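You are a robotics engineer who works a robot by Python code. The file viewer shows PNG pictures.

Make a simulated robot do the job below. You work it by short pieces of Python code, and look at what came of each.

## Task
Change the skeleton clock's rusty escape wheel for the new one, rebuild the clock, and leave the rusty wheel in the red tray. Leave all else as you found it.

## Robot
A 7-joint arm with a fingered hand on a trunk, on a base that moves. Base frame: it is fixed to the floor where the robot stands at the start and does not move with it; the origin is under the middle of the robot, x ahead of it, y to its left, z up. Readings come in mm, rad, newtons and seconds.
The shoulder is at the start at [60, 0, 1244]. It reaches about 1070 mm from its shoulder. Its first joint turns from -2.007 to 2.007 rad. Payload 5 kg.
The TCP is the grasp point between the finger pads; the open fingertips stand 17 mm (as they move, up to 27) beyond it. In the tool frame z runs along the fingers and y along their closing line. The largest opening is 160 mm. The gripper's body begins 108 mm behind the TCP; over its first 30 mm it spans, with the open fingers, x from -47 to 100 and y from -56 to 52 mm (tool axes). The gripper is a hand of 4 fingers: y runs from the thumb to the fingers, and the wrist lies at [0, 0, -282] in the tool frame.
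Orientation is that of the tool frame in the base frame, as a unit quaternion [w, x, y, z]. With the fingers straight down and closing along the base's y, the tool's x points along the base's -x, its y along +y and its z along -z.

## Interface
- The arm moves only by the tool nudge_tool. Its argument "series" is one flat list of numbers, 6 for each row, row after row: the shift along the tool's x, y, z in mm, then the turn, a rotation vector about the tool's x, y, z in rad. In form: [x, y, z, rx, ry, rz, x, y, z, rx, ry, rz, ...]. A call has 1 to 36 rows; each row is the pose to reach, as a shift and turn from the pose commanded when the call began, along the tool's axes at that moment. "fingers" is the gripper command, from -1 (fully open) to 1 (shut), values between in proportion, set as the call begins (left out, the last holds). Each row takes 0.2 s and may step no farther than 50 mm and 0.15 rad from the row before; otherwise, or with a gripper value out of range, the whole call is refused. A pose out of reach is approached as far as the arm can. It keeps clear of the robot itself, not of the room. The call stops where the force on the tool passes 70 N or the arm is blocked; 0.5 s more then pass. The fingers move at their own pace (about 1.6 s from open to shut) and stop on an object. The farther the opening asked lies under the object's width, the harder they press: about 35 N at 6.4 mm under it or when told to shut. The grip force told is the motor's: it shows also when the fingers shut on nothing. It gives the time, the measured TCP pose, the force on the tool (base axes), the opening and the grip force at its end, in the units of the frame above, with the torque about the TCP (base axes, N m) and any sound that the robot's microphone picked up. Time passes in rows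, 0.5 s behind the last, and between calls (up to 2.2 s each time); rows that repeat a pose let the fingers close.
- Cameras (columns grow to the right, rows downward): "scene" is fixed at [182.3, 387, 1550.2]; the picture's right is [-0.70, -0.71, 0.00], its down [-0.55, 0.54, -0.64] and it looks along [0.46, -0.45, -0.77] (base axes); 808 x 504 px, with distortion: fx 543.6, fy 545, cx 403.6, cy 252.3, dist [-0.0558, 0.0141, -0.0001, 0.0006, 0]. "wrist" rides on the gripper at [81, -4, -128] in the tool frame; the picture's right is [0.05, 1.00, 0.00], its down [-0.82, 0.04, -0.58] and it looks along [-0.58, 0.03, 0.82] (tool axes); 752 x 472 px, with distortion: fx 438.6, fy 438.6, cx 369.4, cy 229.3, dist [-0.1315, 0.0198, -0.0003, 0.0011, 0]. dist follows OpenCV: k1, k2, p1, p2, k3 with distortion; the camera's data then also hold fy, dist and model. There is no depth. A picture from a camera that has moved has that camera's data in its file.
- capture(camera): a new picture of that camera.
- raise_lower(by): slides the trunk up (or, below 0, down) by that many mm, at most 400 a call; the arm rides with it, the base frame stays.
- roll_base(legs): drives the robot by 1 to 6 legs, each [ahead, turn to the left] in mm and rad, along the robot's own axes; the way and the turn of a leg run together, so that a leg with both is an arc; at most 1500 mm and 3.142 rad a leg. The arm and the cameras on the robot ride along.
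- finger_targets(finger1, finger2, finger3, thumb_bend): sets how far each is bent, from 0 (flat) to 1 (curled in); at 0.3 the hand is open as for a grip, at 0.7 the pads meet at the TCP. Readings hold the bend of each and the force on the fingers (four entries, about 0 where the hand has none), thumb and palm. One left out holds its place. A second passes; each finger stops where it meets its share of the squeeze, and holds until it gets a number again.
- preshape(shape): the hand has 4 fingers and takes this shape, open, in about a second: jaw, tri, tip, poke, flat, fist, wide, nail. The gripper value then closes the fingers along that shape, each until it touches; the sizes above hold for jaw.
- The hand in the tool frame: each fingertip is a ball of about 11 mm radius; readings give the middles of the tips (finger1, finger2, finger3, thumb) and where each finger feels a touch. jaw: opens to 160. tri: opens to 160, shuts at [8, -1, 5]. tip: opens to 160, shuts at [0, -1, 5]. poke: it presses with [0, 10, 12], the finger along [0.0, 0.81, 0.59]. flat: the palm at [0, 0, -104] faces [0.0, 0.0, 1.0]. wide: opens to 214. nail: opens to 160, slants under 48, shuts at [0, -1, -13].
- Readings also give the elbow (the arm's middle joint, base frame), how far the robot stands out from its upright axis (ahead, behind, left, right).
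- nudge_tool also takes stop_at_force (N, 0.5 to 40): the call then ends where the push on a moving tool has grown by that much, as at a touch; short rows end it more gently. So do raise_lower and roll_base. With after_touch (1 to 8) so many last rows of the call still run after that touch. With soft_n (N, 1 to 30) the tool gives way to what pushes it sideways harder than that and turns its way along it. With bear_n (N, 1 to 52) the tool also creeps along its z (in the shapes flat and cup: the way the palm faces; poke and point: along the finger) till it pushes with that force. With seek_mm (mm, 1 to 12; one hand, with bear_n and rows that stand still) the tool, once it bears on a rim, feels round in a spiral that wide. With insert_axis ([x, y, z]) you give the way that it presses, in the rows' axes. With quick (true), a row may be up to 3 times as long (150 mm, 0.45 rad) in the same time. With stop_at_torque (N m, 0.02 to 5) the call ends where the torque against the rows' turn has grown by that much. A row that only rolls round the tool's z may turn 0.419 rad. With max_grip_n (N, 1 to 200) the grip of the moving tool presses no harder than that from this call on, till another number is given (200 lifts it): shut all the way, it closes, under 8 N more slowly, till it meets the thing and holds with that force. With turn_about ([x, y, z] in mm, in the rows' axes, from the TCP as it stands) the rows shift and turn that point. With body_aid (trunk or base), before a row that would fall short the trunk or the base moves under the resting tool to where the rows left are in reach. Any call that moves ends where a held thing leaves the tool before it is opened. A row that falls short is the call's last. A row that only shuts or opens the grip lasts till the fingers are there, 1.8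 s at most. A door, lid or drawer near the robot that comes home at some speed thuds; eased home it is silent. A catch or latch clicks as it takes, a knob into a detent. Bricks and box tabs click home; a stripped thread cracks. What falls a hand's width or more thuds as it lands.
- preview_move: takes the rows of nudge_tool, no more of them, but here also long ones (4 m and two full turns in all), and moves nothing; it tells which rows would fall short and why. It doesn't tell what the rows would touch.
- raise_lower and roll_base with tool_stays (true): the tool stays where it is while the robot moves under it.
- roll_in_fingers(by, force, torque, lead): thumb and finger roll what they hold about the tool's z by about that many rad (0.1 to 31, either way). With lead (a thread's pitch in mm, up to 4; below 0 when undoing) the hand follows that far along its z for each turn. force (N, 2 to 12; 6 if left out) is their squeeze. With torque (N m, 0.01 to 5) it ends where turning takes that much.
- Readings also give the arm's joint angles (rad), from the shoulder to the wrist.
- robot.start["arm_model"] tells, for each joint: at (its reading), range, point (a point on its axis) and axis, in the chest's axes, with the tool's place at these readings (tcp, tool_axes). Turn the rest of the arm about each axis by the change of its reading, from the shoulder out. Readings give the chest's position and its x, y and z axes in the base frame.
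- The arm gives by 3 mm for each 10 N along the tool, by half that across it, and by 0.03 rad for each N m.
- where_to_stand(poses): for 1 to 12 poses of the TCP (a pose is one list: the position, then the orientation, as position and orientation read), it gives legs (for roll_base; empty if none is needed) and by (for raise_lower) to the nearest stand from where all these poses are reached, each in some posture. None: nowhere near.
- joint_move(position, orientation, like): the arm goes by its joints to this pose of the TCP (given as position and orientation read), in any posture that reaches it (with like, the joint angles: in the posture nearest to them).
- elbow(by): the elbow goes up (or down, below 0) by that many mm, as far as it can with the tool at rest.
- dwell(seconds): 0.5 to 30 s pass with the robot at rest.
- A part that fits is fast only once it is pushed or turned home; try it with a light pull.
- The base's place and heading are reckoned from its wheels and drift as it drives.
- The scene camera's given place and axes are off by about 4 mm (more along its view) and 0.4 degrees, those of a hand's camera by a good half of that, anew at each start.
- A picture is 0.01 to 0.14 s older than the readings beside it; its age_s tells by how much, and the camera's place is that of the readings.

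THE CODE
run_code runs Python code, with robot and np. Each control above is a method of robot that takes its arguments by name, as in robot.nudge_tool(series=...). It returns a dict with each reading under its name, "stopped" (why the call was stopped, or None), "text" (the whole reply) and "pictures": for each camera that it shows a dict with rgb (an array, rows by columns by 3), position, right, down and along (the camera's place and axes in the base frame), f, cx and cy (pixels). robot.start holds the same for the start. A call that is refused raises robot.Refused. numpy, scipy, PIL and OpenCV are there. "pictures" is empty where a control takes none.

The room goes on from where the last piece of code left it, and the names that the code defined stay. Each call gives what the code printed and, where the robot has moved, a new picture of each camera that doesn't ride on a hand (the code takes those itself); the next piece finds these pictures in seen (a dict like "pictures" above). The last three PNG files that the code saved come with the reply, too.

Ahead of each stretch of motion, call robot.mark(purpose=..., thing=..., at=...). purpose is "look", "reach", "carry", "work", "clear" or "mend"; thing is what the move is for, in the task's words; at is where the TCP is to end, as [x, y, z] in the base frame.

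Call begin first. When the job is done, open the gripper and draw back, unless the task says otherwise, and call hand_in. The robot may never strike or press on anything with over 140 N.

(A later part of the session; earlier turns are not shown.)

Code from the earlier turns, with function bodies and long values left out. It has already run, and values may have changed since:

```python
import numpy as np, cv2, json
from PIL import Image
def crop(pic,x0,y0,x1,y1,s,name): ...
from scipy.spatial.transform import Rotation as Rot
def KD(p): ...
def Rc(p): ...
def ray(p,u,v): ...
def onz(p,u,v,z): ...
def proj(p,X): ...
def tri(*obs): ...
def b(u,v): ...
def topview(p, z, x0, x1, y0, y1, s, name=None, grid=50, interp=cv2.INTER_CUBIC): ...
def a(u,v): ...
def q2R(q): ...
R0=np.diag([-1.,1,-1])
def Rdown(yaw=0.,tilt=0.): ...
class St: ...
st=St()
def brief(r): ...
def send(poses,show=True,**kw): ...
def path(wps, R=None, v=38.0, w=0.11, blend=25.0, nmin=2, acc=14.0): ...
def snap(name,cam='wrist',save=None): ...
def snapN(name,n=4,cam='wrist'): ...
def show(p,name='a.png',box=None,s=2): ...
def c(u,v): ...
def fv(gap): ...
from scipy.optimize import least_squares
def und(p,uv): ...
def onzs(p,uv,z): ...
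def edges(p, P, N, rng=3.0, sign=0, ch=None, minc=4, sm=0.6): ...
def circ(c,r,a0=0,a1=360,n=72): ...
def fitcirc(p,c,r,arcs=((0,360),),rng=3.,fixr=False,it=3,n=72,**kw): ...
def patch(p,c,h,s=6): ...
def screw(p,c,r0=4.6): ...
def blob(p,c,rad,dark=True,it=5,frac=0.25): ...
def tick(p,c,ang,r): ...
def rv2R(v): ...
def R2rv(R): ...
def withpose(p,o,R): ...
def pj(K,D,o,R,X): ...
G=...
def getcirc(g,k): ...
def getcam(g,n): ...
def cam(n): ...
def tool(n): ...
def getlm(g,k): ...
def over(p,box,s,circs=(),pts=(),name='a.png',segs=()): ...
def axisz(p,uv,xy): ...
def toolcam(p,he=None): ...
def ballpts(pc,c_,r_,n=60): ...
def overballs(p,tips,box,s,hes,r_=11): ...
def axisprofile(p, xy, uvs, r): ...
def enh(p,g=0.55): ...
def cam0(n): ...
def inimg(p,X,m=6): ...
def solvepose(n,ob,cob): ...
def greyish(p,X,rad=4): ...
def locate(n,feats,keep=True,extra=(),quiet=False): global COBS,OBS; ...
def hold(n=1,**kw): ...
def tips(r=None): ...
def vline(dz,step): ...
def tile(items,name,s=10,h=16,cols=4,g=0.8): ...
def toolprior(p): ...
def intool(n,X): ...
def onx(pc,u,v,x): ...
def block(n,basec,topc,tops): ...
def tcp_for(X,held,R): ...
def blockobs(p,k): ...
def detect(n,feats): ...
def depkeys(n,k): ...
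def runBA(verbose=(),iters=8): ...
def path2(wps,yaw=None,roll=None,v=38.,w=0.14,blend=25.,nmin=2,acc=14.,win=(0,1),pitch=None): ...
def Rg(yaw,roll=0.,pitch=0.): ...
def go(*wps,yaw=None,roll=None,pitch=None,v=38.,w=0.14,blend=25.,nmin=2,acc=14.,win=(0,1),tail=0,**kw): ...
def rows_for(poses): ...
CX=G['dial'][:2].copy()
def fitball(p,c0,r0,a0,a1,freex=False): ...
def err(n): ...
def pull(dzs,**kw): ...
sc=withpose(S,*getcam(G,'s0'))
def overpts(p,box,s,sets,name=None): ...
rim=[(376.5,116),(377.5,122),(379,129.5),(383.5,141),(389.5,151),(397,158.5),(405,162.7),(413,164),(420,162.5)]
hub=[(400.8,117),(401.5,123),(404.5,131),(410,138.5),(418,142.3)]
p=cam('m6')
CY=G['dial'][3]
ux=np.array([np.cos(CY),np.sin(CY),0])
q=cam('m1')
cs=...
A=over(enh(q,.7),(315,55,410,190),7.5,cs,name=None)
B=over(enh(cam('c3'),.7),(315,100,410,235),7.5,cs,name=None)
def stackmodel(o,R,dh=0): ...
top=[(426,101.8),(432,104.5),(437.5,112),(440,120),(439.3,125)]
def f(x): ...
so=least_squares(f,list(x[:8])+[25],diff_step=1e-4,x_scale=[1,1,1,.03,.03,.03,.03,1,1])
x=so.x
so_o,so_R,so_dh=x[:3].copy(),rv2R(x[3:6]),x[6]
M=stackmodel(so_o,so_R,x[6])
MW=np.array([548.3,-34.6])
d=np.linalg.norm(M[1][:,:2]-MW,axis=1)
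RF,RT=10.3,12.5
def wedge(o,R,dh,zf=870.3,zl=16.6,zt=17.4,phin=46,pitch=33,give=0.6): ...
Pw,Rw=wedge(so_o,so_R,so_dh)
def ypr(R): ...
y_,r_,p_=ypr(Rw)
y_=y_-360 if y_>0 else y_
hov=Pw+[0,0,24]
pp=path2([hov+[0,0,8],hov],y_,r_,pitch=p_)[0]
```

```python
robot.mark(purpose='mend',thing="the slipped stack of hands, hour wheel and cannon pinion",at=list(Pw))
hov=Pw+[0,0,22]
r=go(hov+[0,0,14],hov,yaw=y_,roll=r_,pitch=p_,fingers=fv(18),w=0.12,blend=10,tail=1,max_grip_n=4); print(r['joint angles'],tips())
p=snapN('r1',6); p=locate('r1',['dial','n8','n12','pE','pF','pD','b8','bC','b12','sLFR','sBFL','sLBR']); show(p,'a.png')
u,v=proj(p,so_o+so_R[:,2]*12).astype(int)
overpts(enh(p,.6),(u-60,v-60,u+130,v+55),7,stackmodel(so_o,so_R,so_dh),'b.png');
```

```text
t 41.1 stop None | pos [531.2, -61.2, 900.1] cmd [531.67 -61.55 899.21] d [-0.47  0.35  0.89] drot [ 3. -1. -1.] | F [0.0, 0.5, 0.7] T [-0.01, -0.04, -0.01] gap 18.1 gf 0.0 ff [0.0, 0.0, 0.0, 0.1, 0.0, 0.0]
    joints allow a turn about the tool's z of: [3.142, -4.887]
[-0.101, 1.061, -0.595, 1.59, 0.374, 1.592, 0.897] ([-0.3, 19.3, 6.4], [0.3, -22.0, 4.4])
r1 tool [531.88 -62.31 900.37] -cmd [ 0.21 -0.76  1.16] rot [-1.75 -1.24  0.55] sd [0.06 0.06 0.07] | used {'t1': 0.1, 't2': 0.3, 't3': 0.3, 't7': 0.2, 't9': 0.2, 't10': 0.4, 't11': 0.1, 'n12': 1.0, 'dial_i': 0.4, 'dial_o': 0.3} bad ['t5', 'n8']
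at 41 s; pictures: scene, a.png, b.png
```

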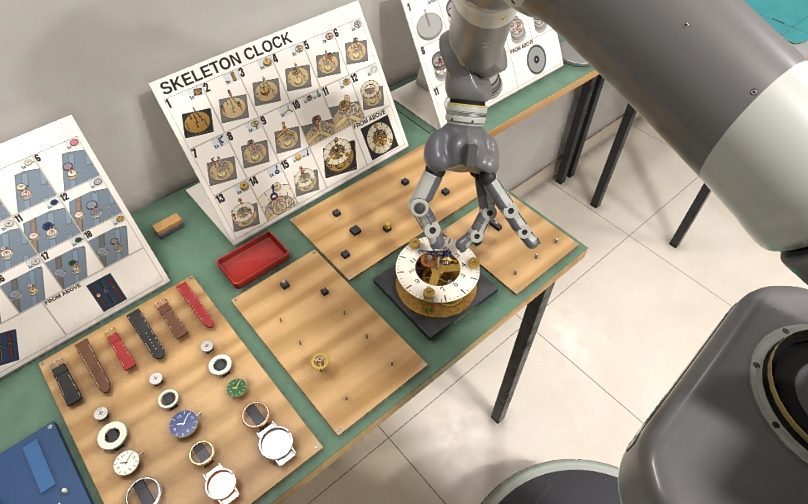

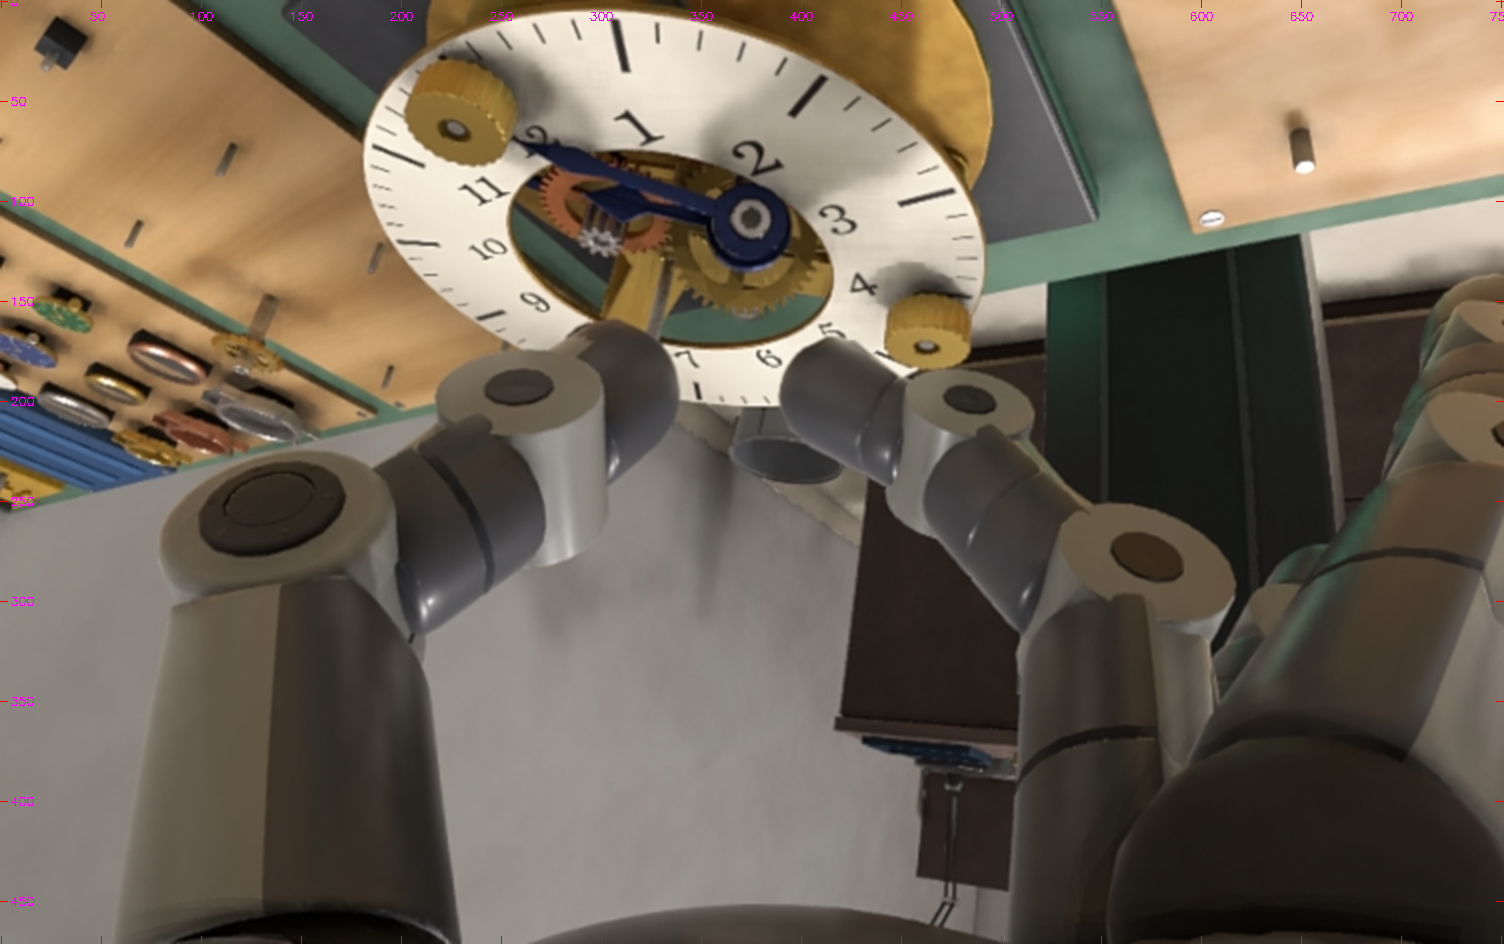

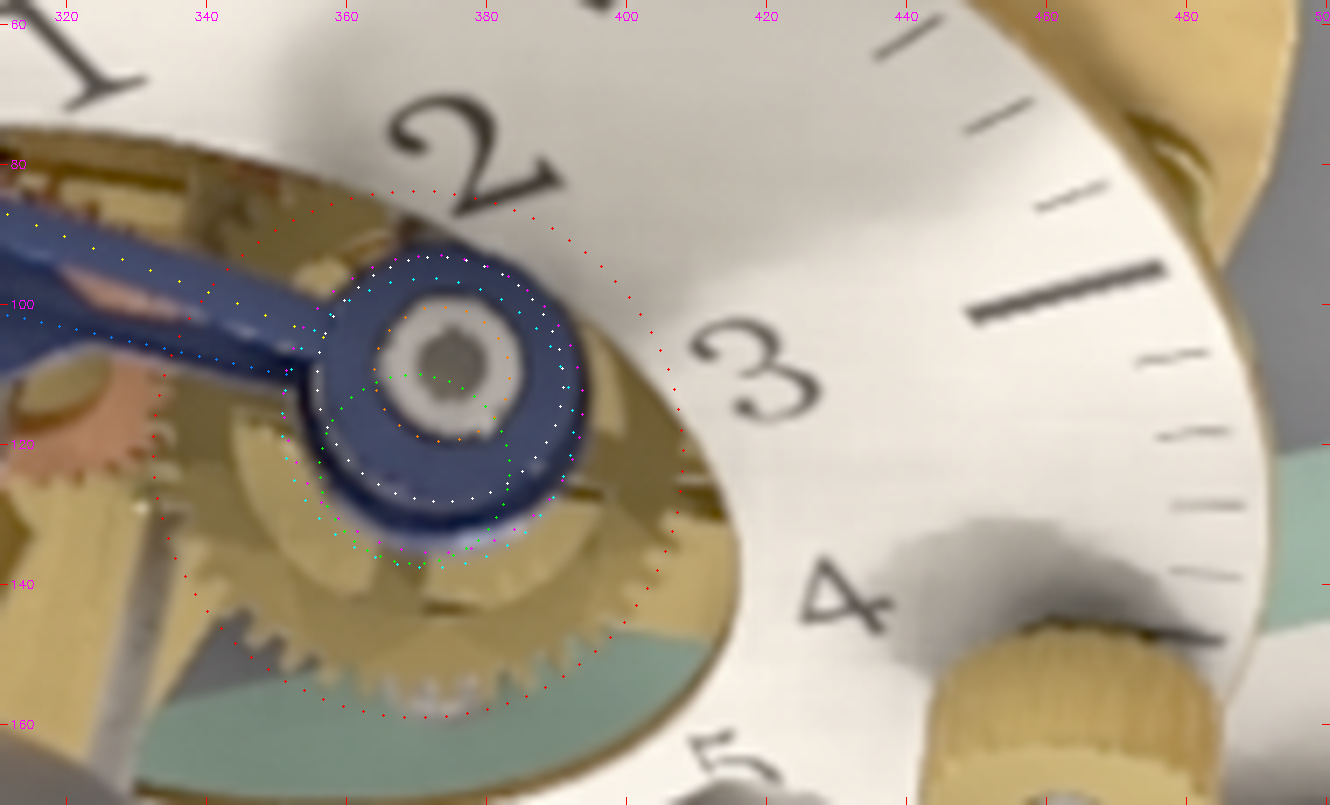

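```python
p1=cam('m6'); p2=cam('r1')
show(enh(p2,.5),'a.png',(245,55,420,170),8)
rim2=[(335,131),(341,142),(346,148.5),(353.5,153.3),(364,157),(373,157.7),(384,156),(393,151.5),(400,145),(406,135)]
top2=[(375,127.7),(386,123.5),(392.6,112),(363,123),(358,114)]
def dist2circ(p,o,R,z,r_,pts):
    a=np.linspace(0,2*np.pi,1440); U=proj(p,o+np.c_[r_*np.cos(a),r_*np.sin(a),np.full(1440,z)]@R.T); return [np.linalg.norm(U-u,axis=1).min() for u in np.array(pts)]
def f(x):
    o=x[:3]; R=rv2R(x[3:6]); dh=x[6]; P=lambda v:o+R@np.array(v); res=[]
    res+=list(proj(p1,P([0,0,x[8]]))-[432.3,113.8])+list((proj(p1,P([46.3,0,22.4]))-[359.3,33.3]))+list((proj(p1,P([x[7]*np.cos(dh),x[7]*np.sin(dh),16.8]))-[369.3,72.3])*.7)+[(x[7]-32)*.5,(x[8]-24.8)*1.]
    res+=list(proj(p2,P([0,0,x[8]]))-[375.1,108.7])+list((proj(p2,P([46.3,0,22.4]))-[255,70.5])*.5)
    res+=list((proj(sc,P([0,0,x[8]]))-[446.8,248.6]))+list(proj(sc,P([0,0,0]))-[445.5,264.2])
    for pts,z,r_ in ((rim,4.3,15.8),(hub,12.8,8.3),(top,23.4,6.6)): res+=list(np.array(dist2circ(p1,o,R,z,r_,pts))*.6)
    res+=list(np.array(dist2circ(p2,o,R,4.3,15.8,rim2))*.5)
    return np.array(res)
so=least_squares(f,x,diff_step=1e-4,x_scale=[1,1,1,.03,.03,.03,.03,1,1]); x=so.x; print(x,np.round(so.fun,1))
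so_o,so_R,so_dh=x[:3].copy(),rv2R(x[3:6]),x[6]; print('axis',so_R[:,2],'tilt',np.degrees(np.arccos(so_R[2,2])),'hub',so_o+16.6*so_R[:,2])
overpts(enh(p2,.5),(245,55,420,170),8,stackmodel(so_o,so_R,so_dh),'b.png');
Pw,Rw=wedge(so_o,so_R,so_dh,zf=870.0,phin=41,give=0.3); print(Pw,ypr(Rw))
```

```text
[524.48 -49.02 855.24   1.07   0.49   0.55   0.15  32.59  24.44] [ 0.6 -0.4  0.4  1.2  0.1  0.   0.3 -0.4 -0.5  0.3  1.2 -0.2 -0.3  1.1  0.5 -0.   0.1  0.7  0.8  0.6  0.2  0.   0.2  0.   1.   0.2  0.3  0.6  0.9  0.5  0.3
  0.   0.2  0.4  0.6  0.4  0.5  0.1  0.2  0.1  0.1  0.2  0.4  0.4  0.4]
axis [ 0.62 -0.68  0.4 ] tilt 66.51712455019462 hub [534.7  -60.3  861.85]
far [520.47 -68.42 870.  ] near [542.53 -46.67 875.03] friction angle 36.08904431825898 gap 8.533789567246505
[531.82 -61.25 876.6 ] [136.5   -6.31 -32.74]
at 41 s; pictures: a.png, b.png
```

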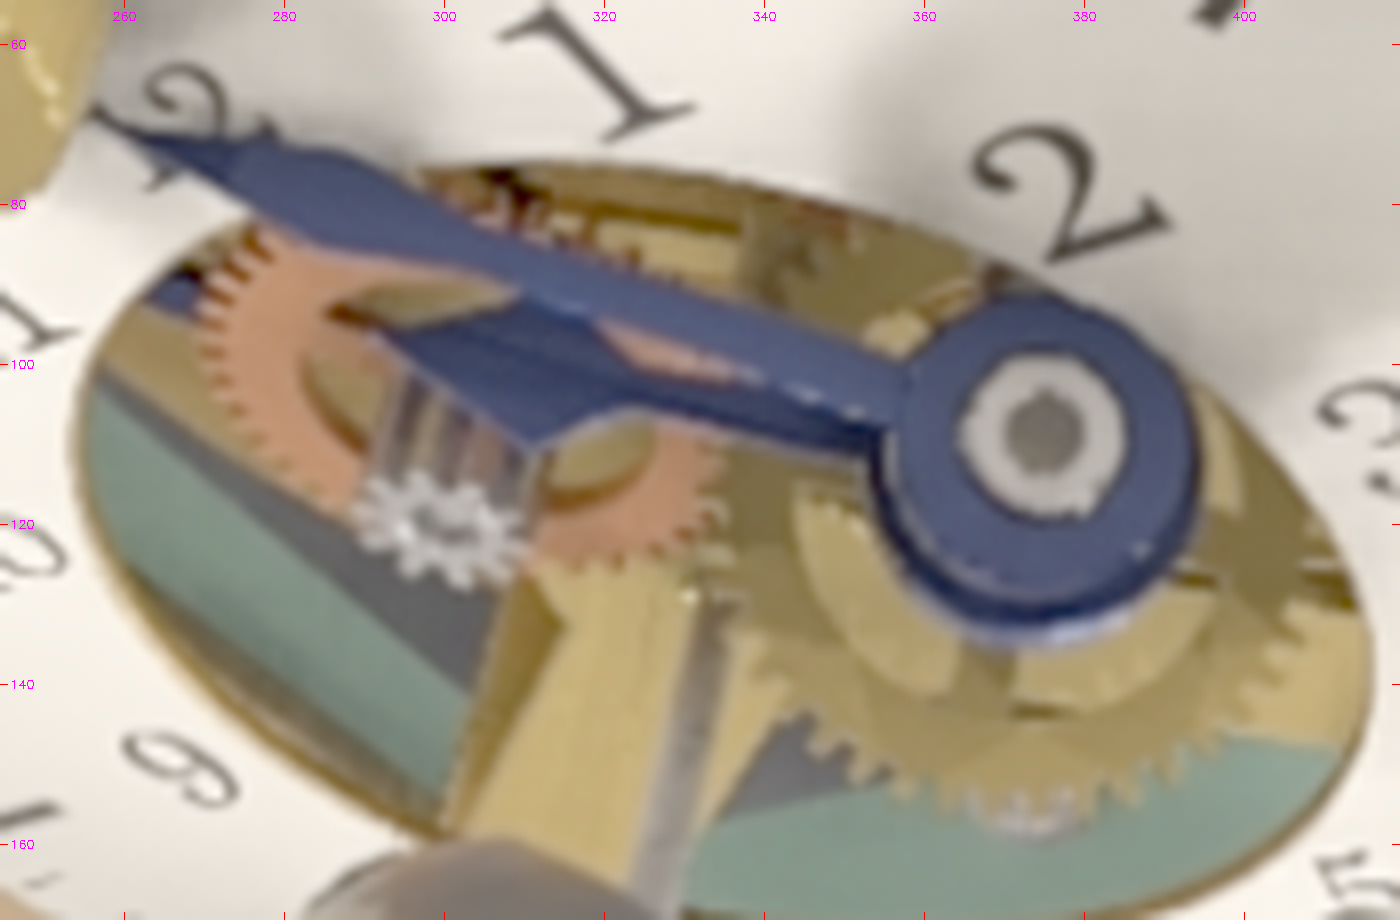

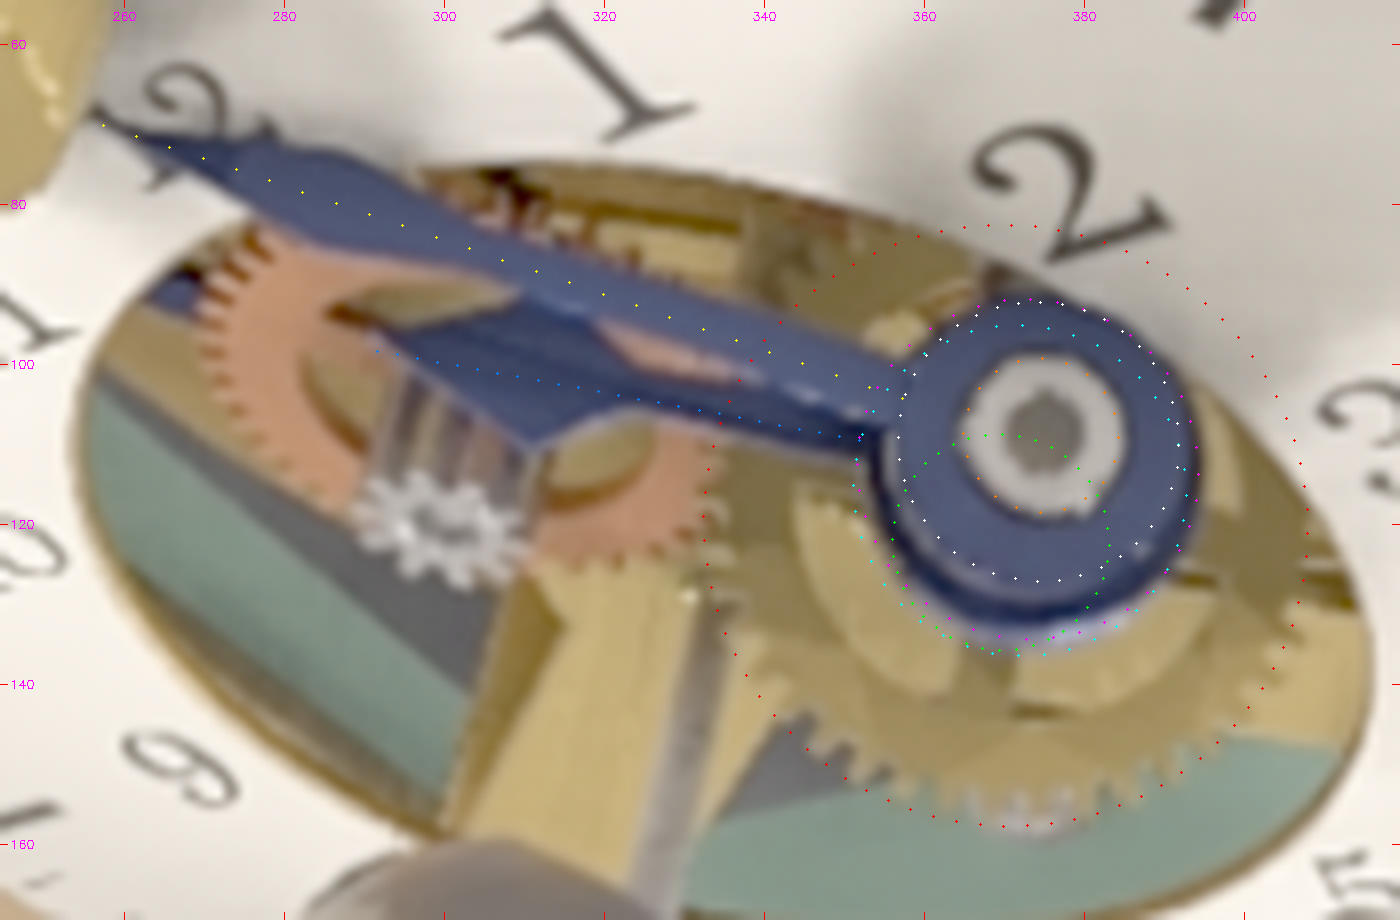

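```python
y_,r_,p_=ypr(Rw); y_-=360; e=err('r1')
tg=Pw-e*np.array([1,1,0.5])
r=go(tg+[0,0,4],yaw=y_,roll=r_,pitch=p_,fingers=fv(14),nmin=4,tail=1)
p=snapN('r2'); p=locate('r2',['dial','n12'],keep=False); t,R=tool('r2'); print('off',t-Pw)
A=overballs(enh(p,.55),[intool('r2',so_o+16.6*so_R[:,2])],(270,100,470,240),6,[G['he']],8.3); Image.fromarray(A).save('a.png'); print(tips())
```

```text
t 42.2 stop None | pos [530.1, -59.4, 880.7] cmd [531.62 -60.49 880.02] d [-1.52  1.09  0.68] drot [ 4. -2.  2.] | F [-0.6, 0.2, -0.4] T [0.01, -0.01, -0.01] gap 15.4 gf 0.1 ff [0.0, 0.0, 0.1, 0.0, 0.0, 0.1]
    joints allow a turn about the tool's z of: [2.967, -5.061]
r2 tool [530.7  -60.74 880.35] -cmd [-0.92 -0.25  0.33] rot [ 4.8  -0.73  3.17] sd [0.06 0.07 0.07] | used {'t1': 0.0, 't2': 0.1, 't3': 0.1, 't7': 0.1, 't10': 0.2, 'n12': 0.8, 'dial_i': 0.4, 'dial_o': 0.3} bad ['t9', 't11']
off [-1.13  0.51  3.75]
([-0.2, 17.4, 6.4], [0.2, -19.8, 4.9])
at 42 s; pictures: scene, a.png
```

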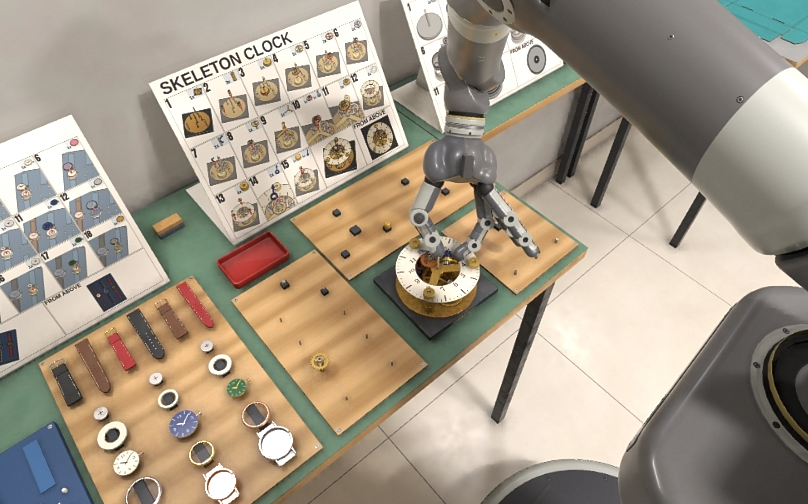

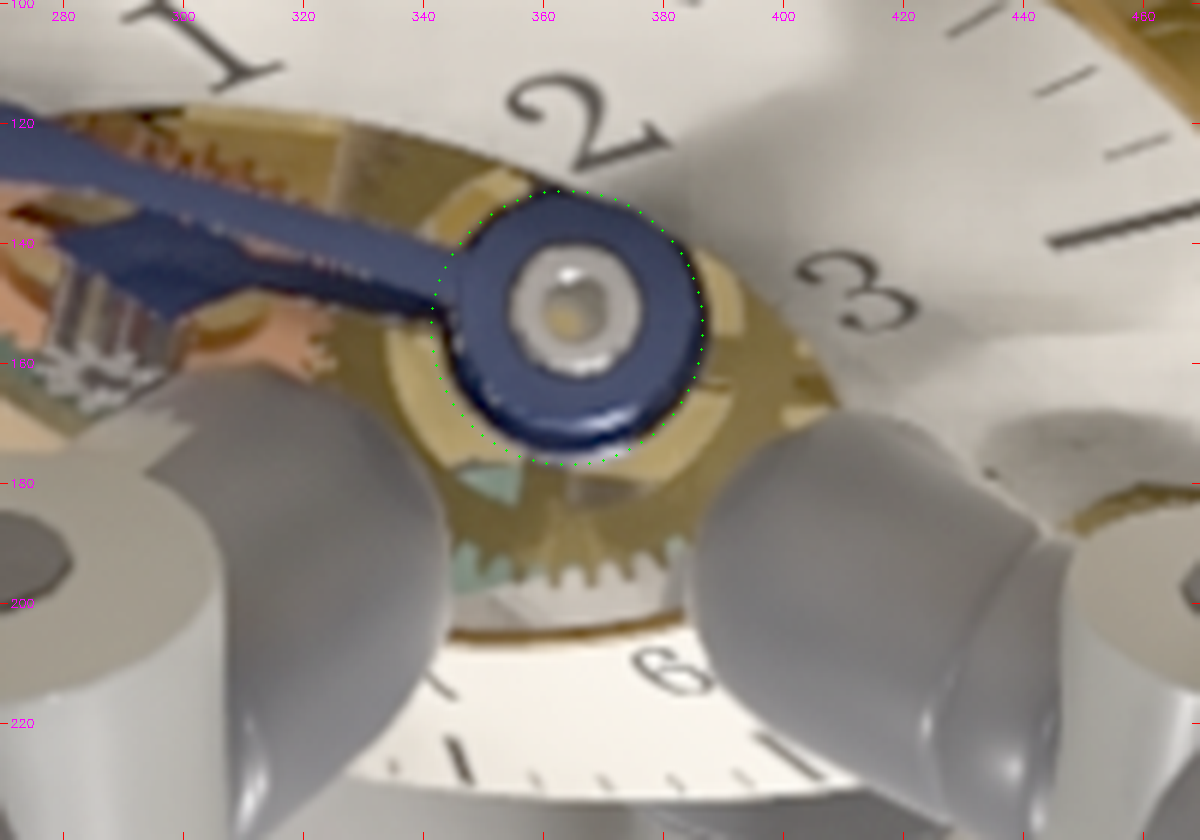

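```python
def probe(lat,dz,step=0.5,F=2.,nlat=2,**kw):
    P0=st.p.copy(); n=int(round(abs(dz)/step)); lat=np.r_[lat,0.]
    pp=[(P0+lat*min(1,(k+1)/nlat)+[0,0,dz*(k+1)/n],st.R) for k in range(n)]
    r=robot.nudge_tool(series=rows_for(pp),stop_at_force=F,**kw); st.last=r
    import re
    m=re.search(r'row (\d+)',r['stopped'] or '')
    if m:
        k=int(m.group(1))-1; st.p=pp[k][0].copy(); st.p[2]=0.5*(pp[max(k-2,0)][0][2]+r['position'][2]); st.unsure=True
    else: st.p=pp[-1][0].copy(); st.unsure=False
    st.log.append((st.p.copy(),st.R.copy(),{k:v for k,v in r.items() if k!='pictures'})); brief(r); return r
r=probe([1.1,-0.5],-7,F=2.5)
p=snapN('r3'); p=locate('r3',['dial'],keep=False); t,R=tool('r3'); print('off',t-Pw)
A=overballs(enh(p,.55),[intool('r3',so_o+16.6*so_R[:,2])],(270,100,470,240),6,[G['he']],8.3); Image.fromarray(A).save('a.png'); print(tips())
```

```text
t 45.2 stop None | pos [530.2, -61.5, 875.8] cmd [532.72 -60.99 873.02] d [-2.52 -0.51  2.78] drot [5. 3. 0.] | F [-4.6, 0.6, 12.3] T [0.15, 0.47, -0.02] gap 16.0 gf 0.0 ff [0.1, 0.0, 0.0, 0.1, 0.0, 0.0]
    joints allow a turn about the tool's z of: [2.967, -5.061]
r3 tool [530.78 -61.12 876.52] -cmd [-1.93 -0.13  3.5 ] rot [4.5  2.89 0.25] sd [0.06 0.07 0.07] | used {'t1': 0.1, 't2': 0.1, 't3': 0.2, 't6': 0.1, 't7': 0.1, 't10': 0.1, 'dial_i': 0.6, 'dial_o': 0.3} bad ['t11']
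off [-1.04  0.13 -0.08]
([-0.6, 15.8, 5.0], [0.2, -19.8, 4.9])
at 48 s; pictures: scene, a.png
```

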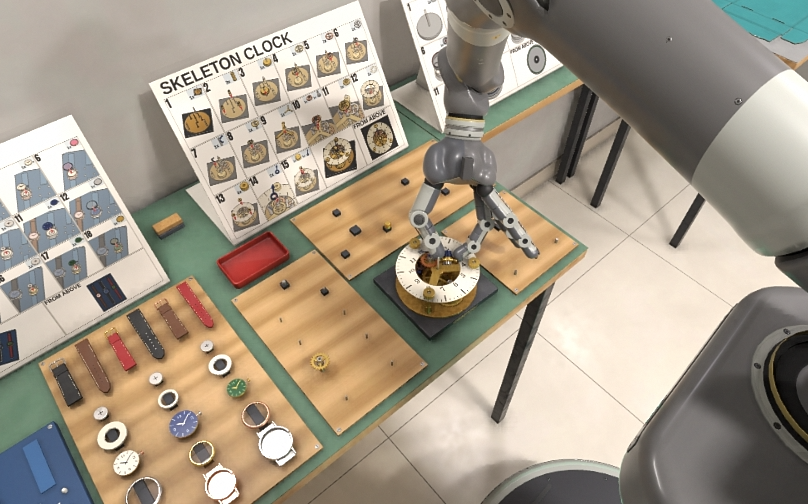

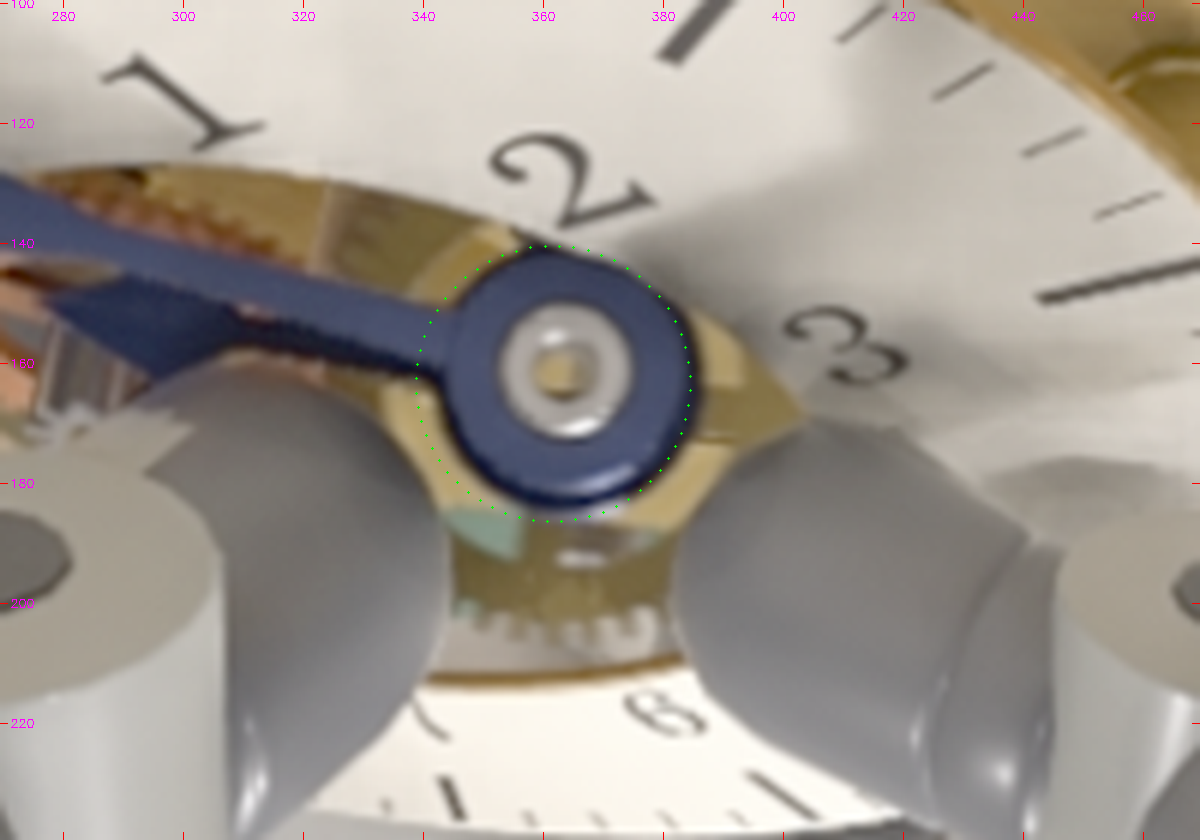

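```python
fb=np.array([0,17,6.1]); Pf=st.p+st.R@fb+[-0.5,0,2.8]
Rn=Rg(st.yaw,st.roll+2.2,st.pitch); Pn=Pf-Rn@fb
r=go(Pn,roll=st.roll+2.2,nmin=2)
r=hold(1,fingers=1,max_grip_n=4.5); print(tips())
p=snapN('r4'); p=locate('r4',['dial'],keep=False); t,R=tool('r4'); print('off',t-Pw)
A=overballs(enh(p,.55),[intool('r4',so_o+16.6*so_R[:,2])],(270,100,470,240),6,[G['he']],8.3); Image.fromarray(A).save('a.png')
```

```text
t 51.0 stop None | pos [532.0, -60.1, 876.9] cmd [532.39 -60.8  875.19] d [-0.39  0.7   1.71] drot [ 4. -3. -2.] | F [-0.3, 1.7, 3.6] T [-0.13, 0.0, -0.02] gap 15.7 gf 0.1 ff [0.1, 0.3, 0.0, 0.0, 0.0, 0.0]
    joints allow a turn about the tool's z of: [2.967, -5.061]
t 52.4 stop None | pos [532.1, -60.4, 875.8] cmd [532.39 -60.8  875.19] d [-0.29  0.4   0.61] drot [ 7. -6. -5.] | F [0.8, 0.8, 2.9] T [0.08, 0.04, 0.02] gap 0.7 gf 3.6 ff [0.1, 1.4, 0.0, 0.0, 2.7, 0.0]
    mean force: [-1.02, 0.03, 4.0] / touch: [-, [-2.9, 11.1, 17.9], -, [3.1, -15.2, 17.6]] / joints allow a turn about the tool's z of: [2.967, -5.061]
([-0.1, 12.7, 6.7], [-0.3, -12.8, 4.5])
r4 tool [532.97 -61.7  876.68] -cmd [ 0.58 -0.9   1.49] rot [ 4.52 -5.43 -1.7 ] sd [0.06 0.08 0.08] | used {'t1': 0.3, 't9': 0.0, 't10': 0.4, 'dial_i': 0.6, 'dial_o': 0.2} bad ['t2', 't3', 't7', 't11']
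off [ 1.15 -0.45  0.08]
at 53 s; pictures: scene, a.png
```

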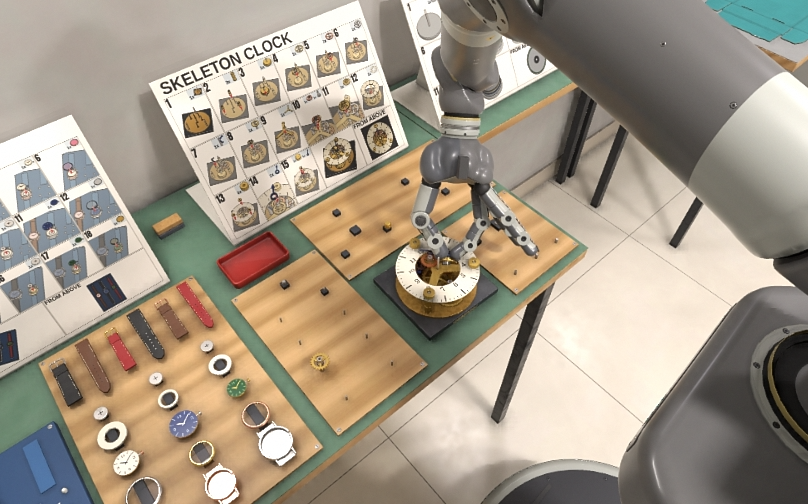

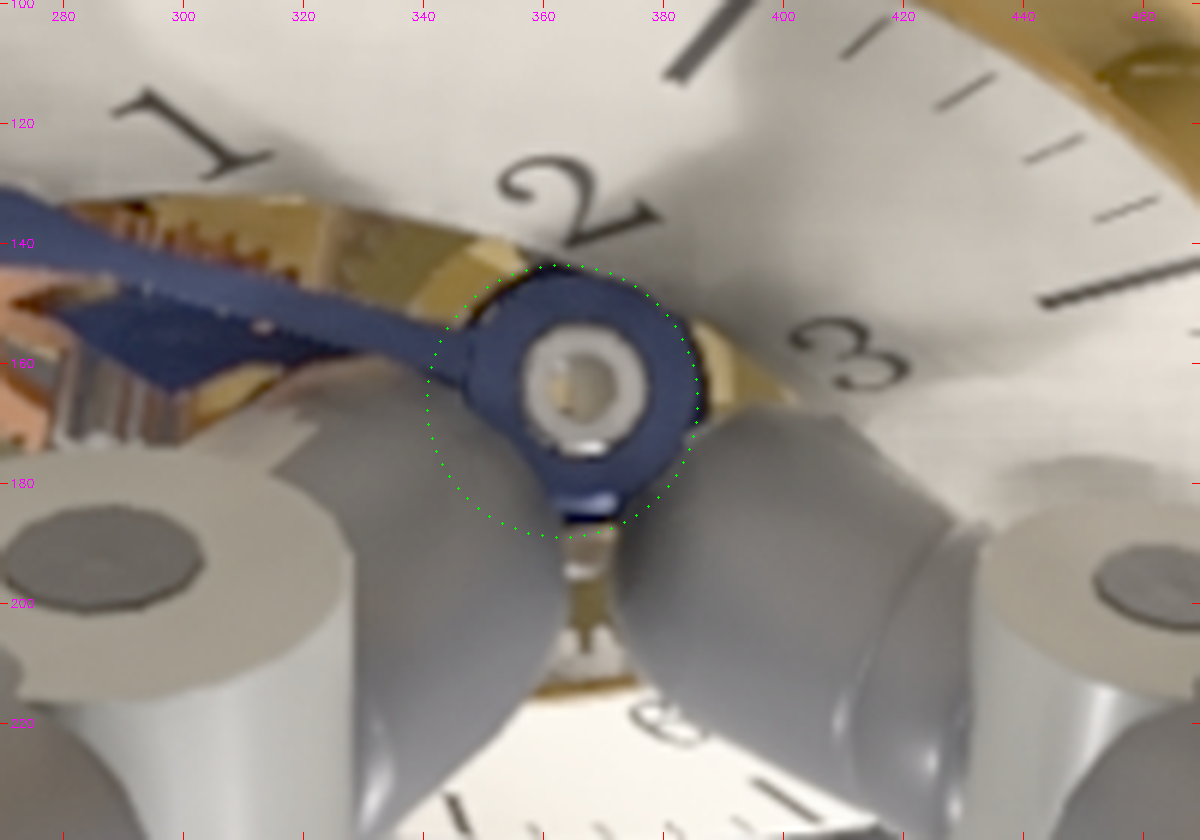

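```python
P0=st.p.copy()
hubc=so_o+16*so_R[:,2]; ah=so_R[:,2].copy(); ah[2]=0; ah/=np.linalg.norm(ah); yawN=np.degrees(np.arctan2(ah[1],ah[0]))-180; print(hubc,yawN)
r=go(P0+[0,0,14],[hubc[0],hubc[1],905],yaw=yawN,roll=-6.5,pitch=0,win=(0.25,1),blend=8,fingers=fv(14),acc=6,w=0.13)
r=robot.preshape(shape='nail'); st.last=r
r=go([hubc[0],hubc[1],893],fingers=fv(25),nmin=9,tail=4); print(tips(),r['fingertips'])
p=snapN('r5',6); p=locate('r5',['dial','n8','n12','pE','pF','pD','pR3','pR2','sRFL'],keep=False); show(p,'a.png')
u,v=proj(p,so_o+so_R[:,2]*12).astype(int)
overpts(enh(p,.6),(u-100,v-80,u+100,v+90),7,stackmodel(so_o,so_R,so_dh),'b.png');
S=snapN('s5',8,'scene'); show(enh(S,.8),'c.png',(385,185,525,305),9)
```

```text
[534.33 -59.9  861.61] -227.82720595337875
t 54.3 stop None | pos [533.7, -59.8, 906.3] cmd [534.33 -59.9  905.  ] d [-0.63  0.1   1.3 ] drot [ 3. -4. -3.] | F [-0.5, -0.1, -0.1] T [-0.05, -0.05, -0.02] gap 14.7 gf 0.0 ff [0.0, 0.1, 0.0, 0.0, 0.0, 0.0]
    joints allow a turn about the tool's z of: [2.269, -5.934]
t 60.3 stop None | pos [535.2, -60.2, 894.0] cmd [534.33 -59.9  893.  ] d [ 0.87 -0.3   1.  ] drot [3. 1. 2.] | F [-0.4, -0.3, 0.1] T [0.02, 0.02, 0.0] gap 24.6 gf 0.0 ff [0.0, 0.0, 0.0, 0.0, 0.1, 0.0]
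    mean force: [0.04, 0.05, -0.33] / joints allow a turn about the tool's z of: [2.269, -5.934]
([-0.3, 23.1, -12.4], [0.4, -26.0, -13.6]) [[30.2, 125.0, -14.4], [-0.3, 23.1, -12.4], [-29.9, 125.0, -15.1], [0.4, -26.0, -13.6]]
r5 tool [534.5  -60.38 894.77] -cmd [ 0.17 -0.48  1.77] rot [3.68 0.3  1.29] sd [0.05 0.05 0.08] | used {'t1': 0.3, 't2': 0.8, 't3': 0.2, 't6': 0.2, 't7': 0.0, 't11': 0.3, 'n12': 0.5, 'pF': 0.8, 'pD': 0.8, 'pR3': 0.1, 'pR2': 0.5, 'sRFL': 0.6, 'dial_i': 0.2, 'dial_o': 0.2} bad ['t10', 'n8']
at 60 s; pictures: scene, a.png, b.png, c.png
```

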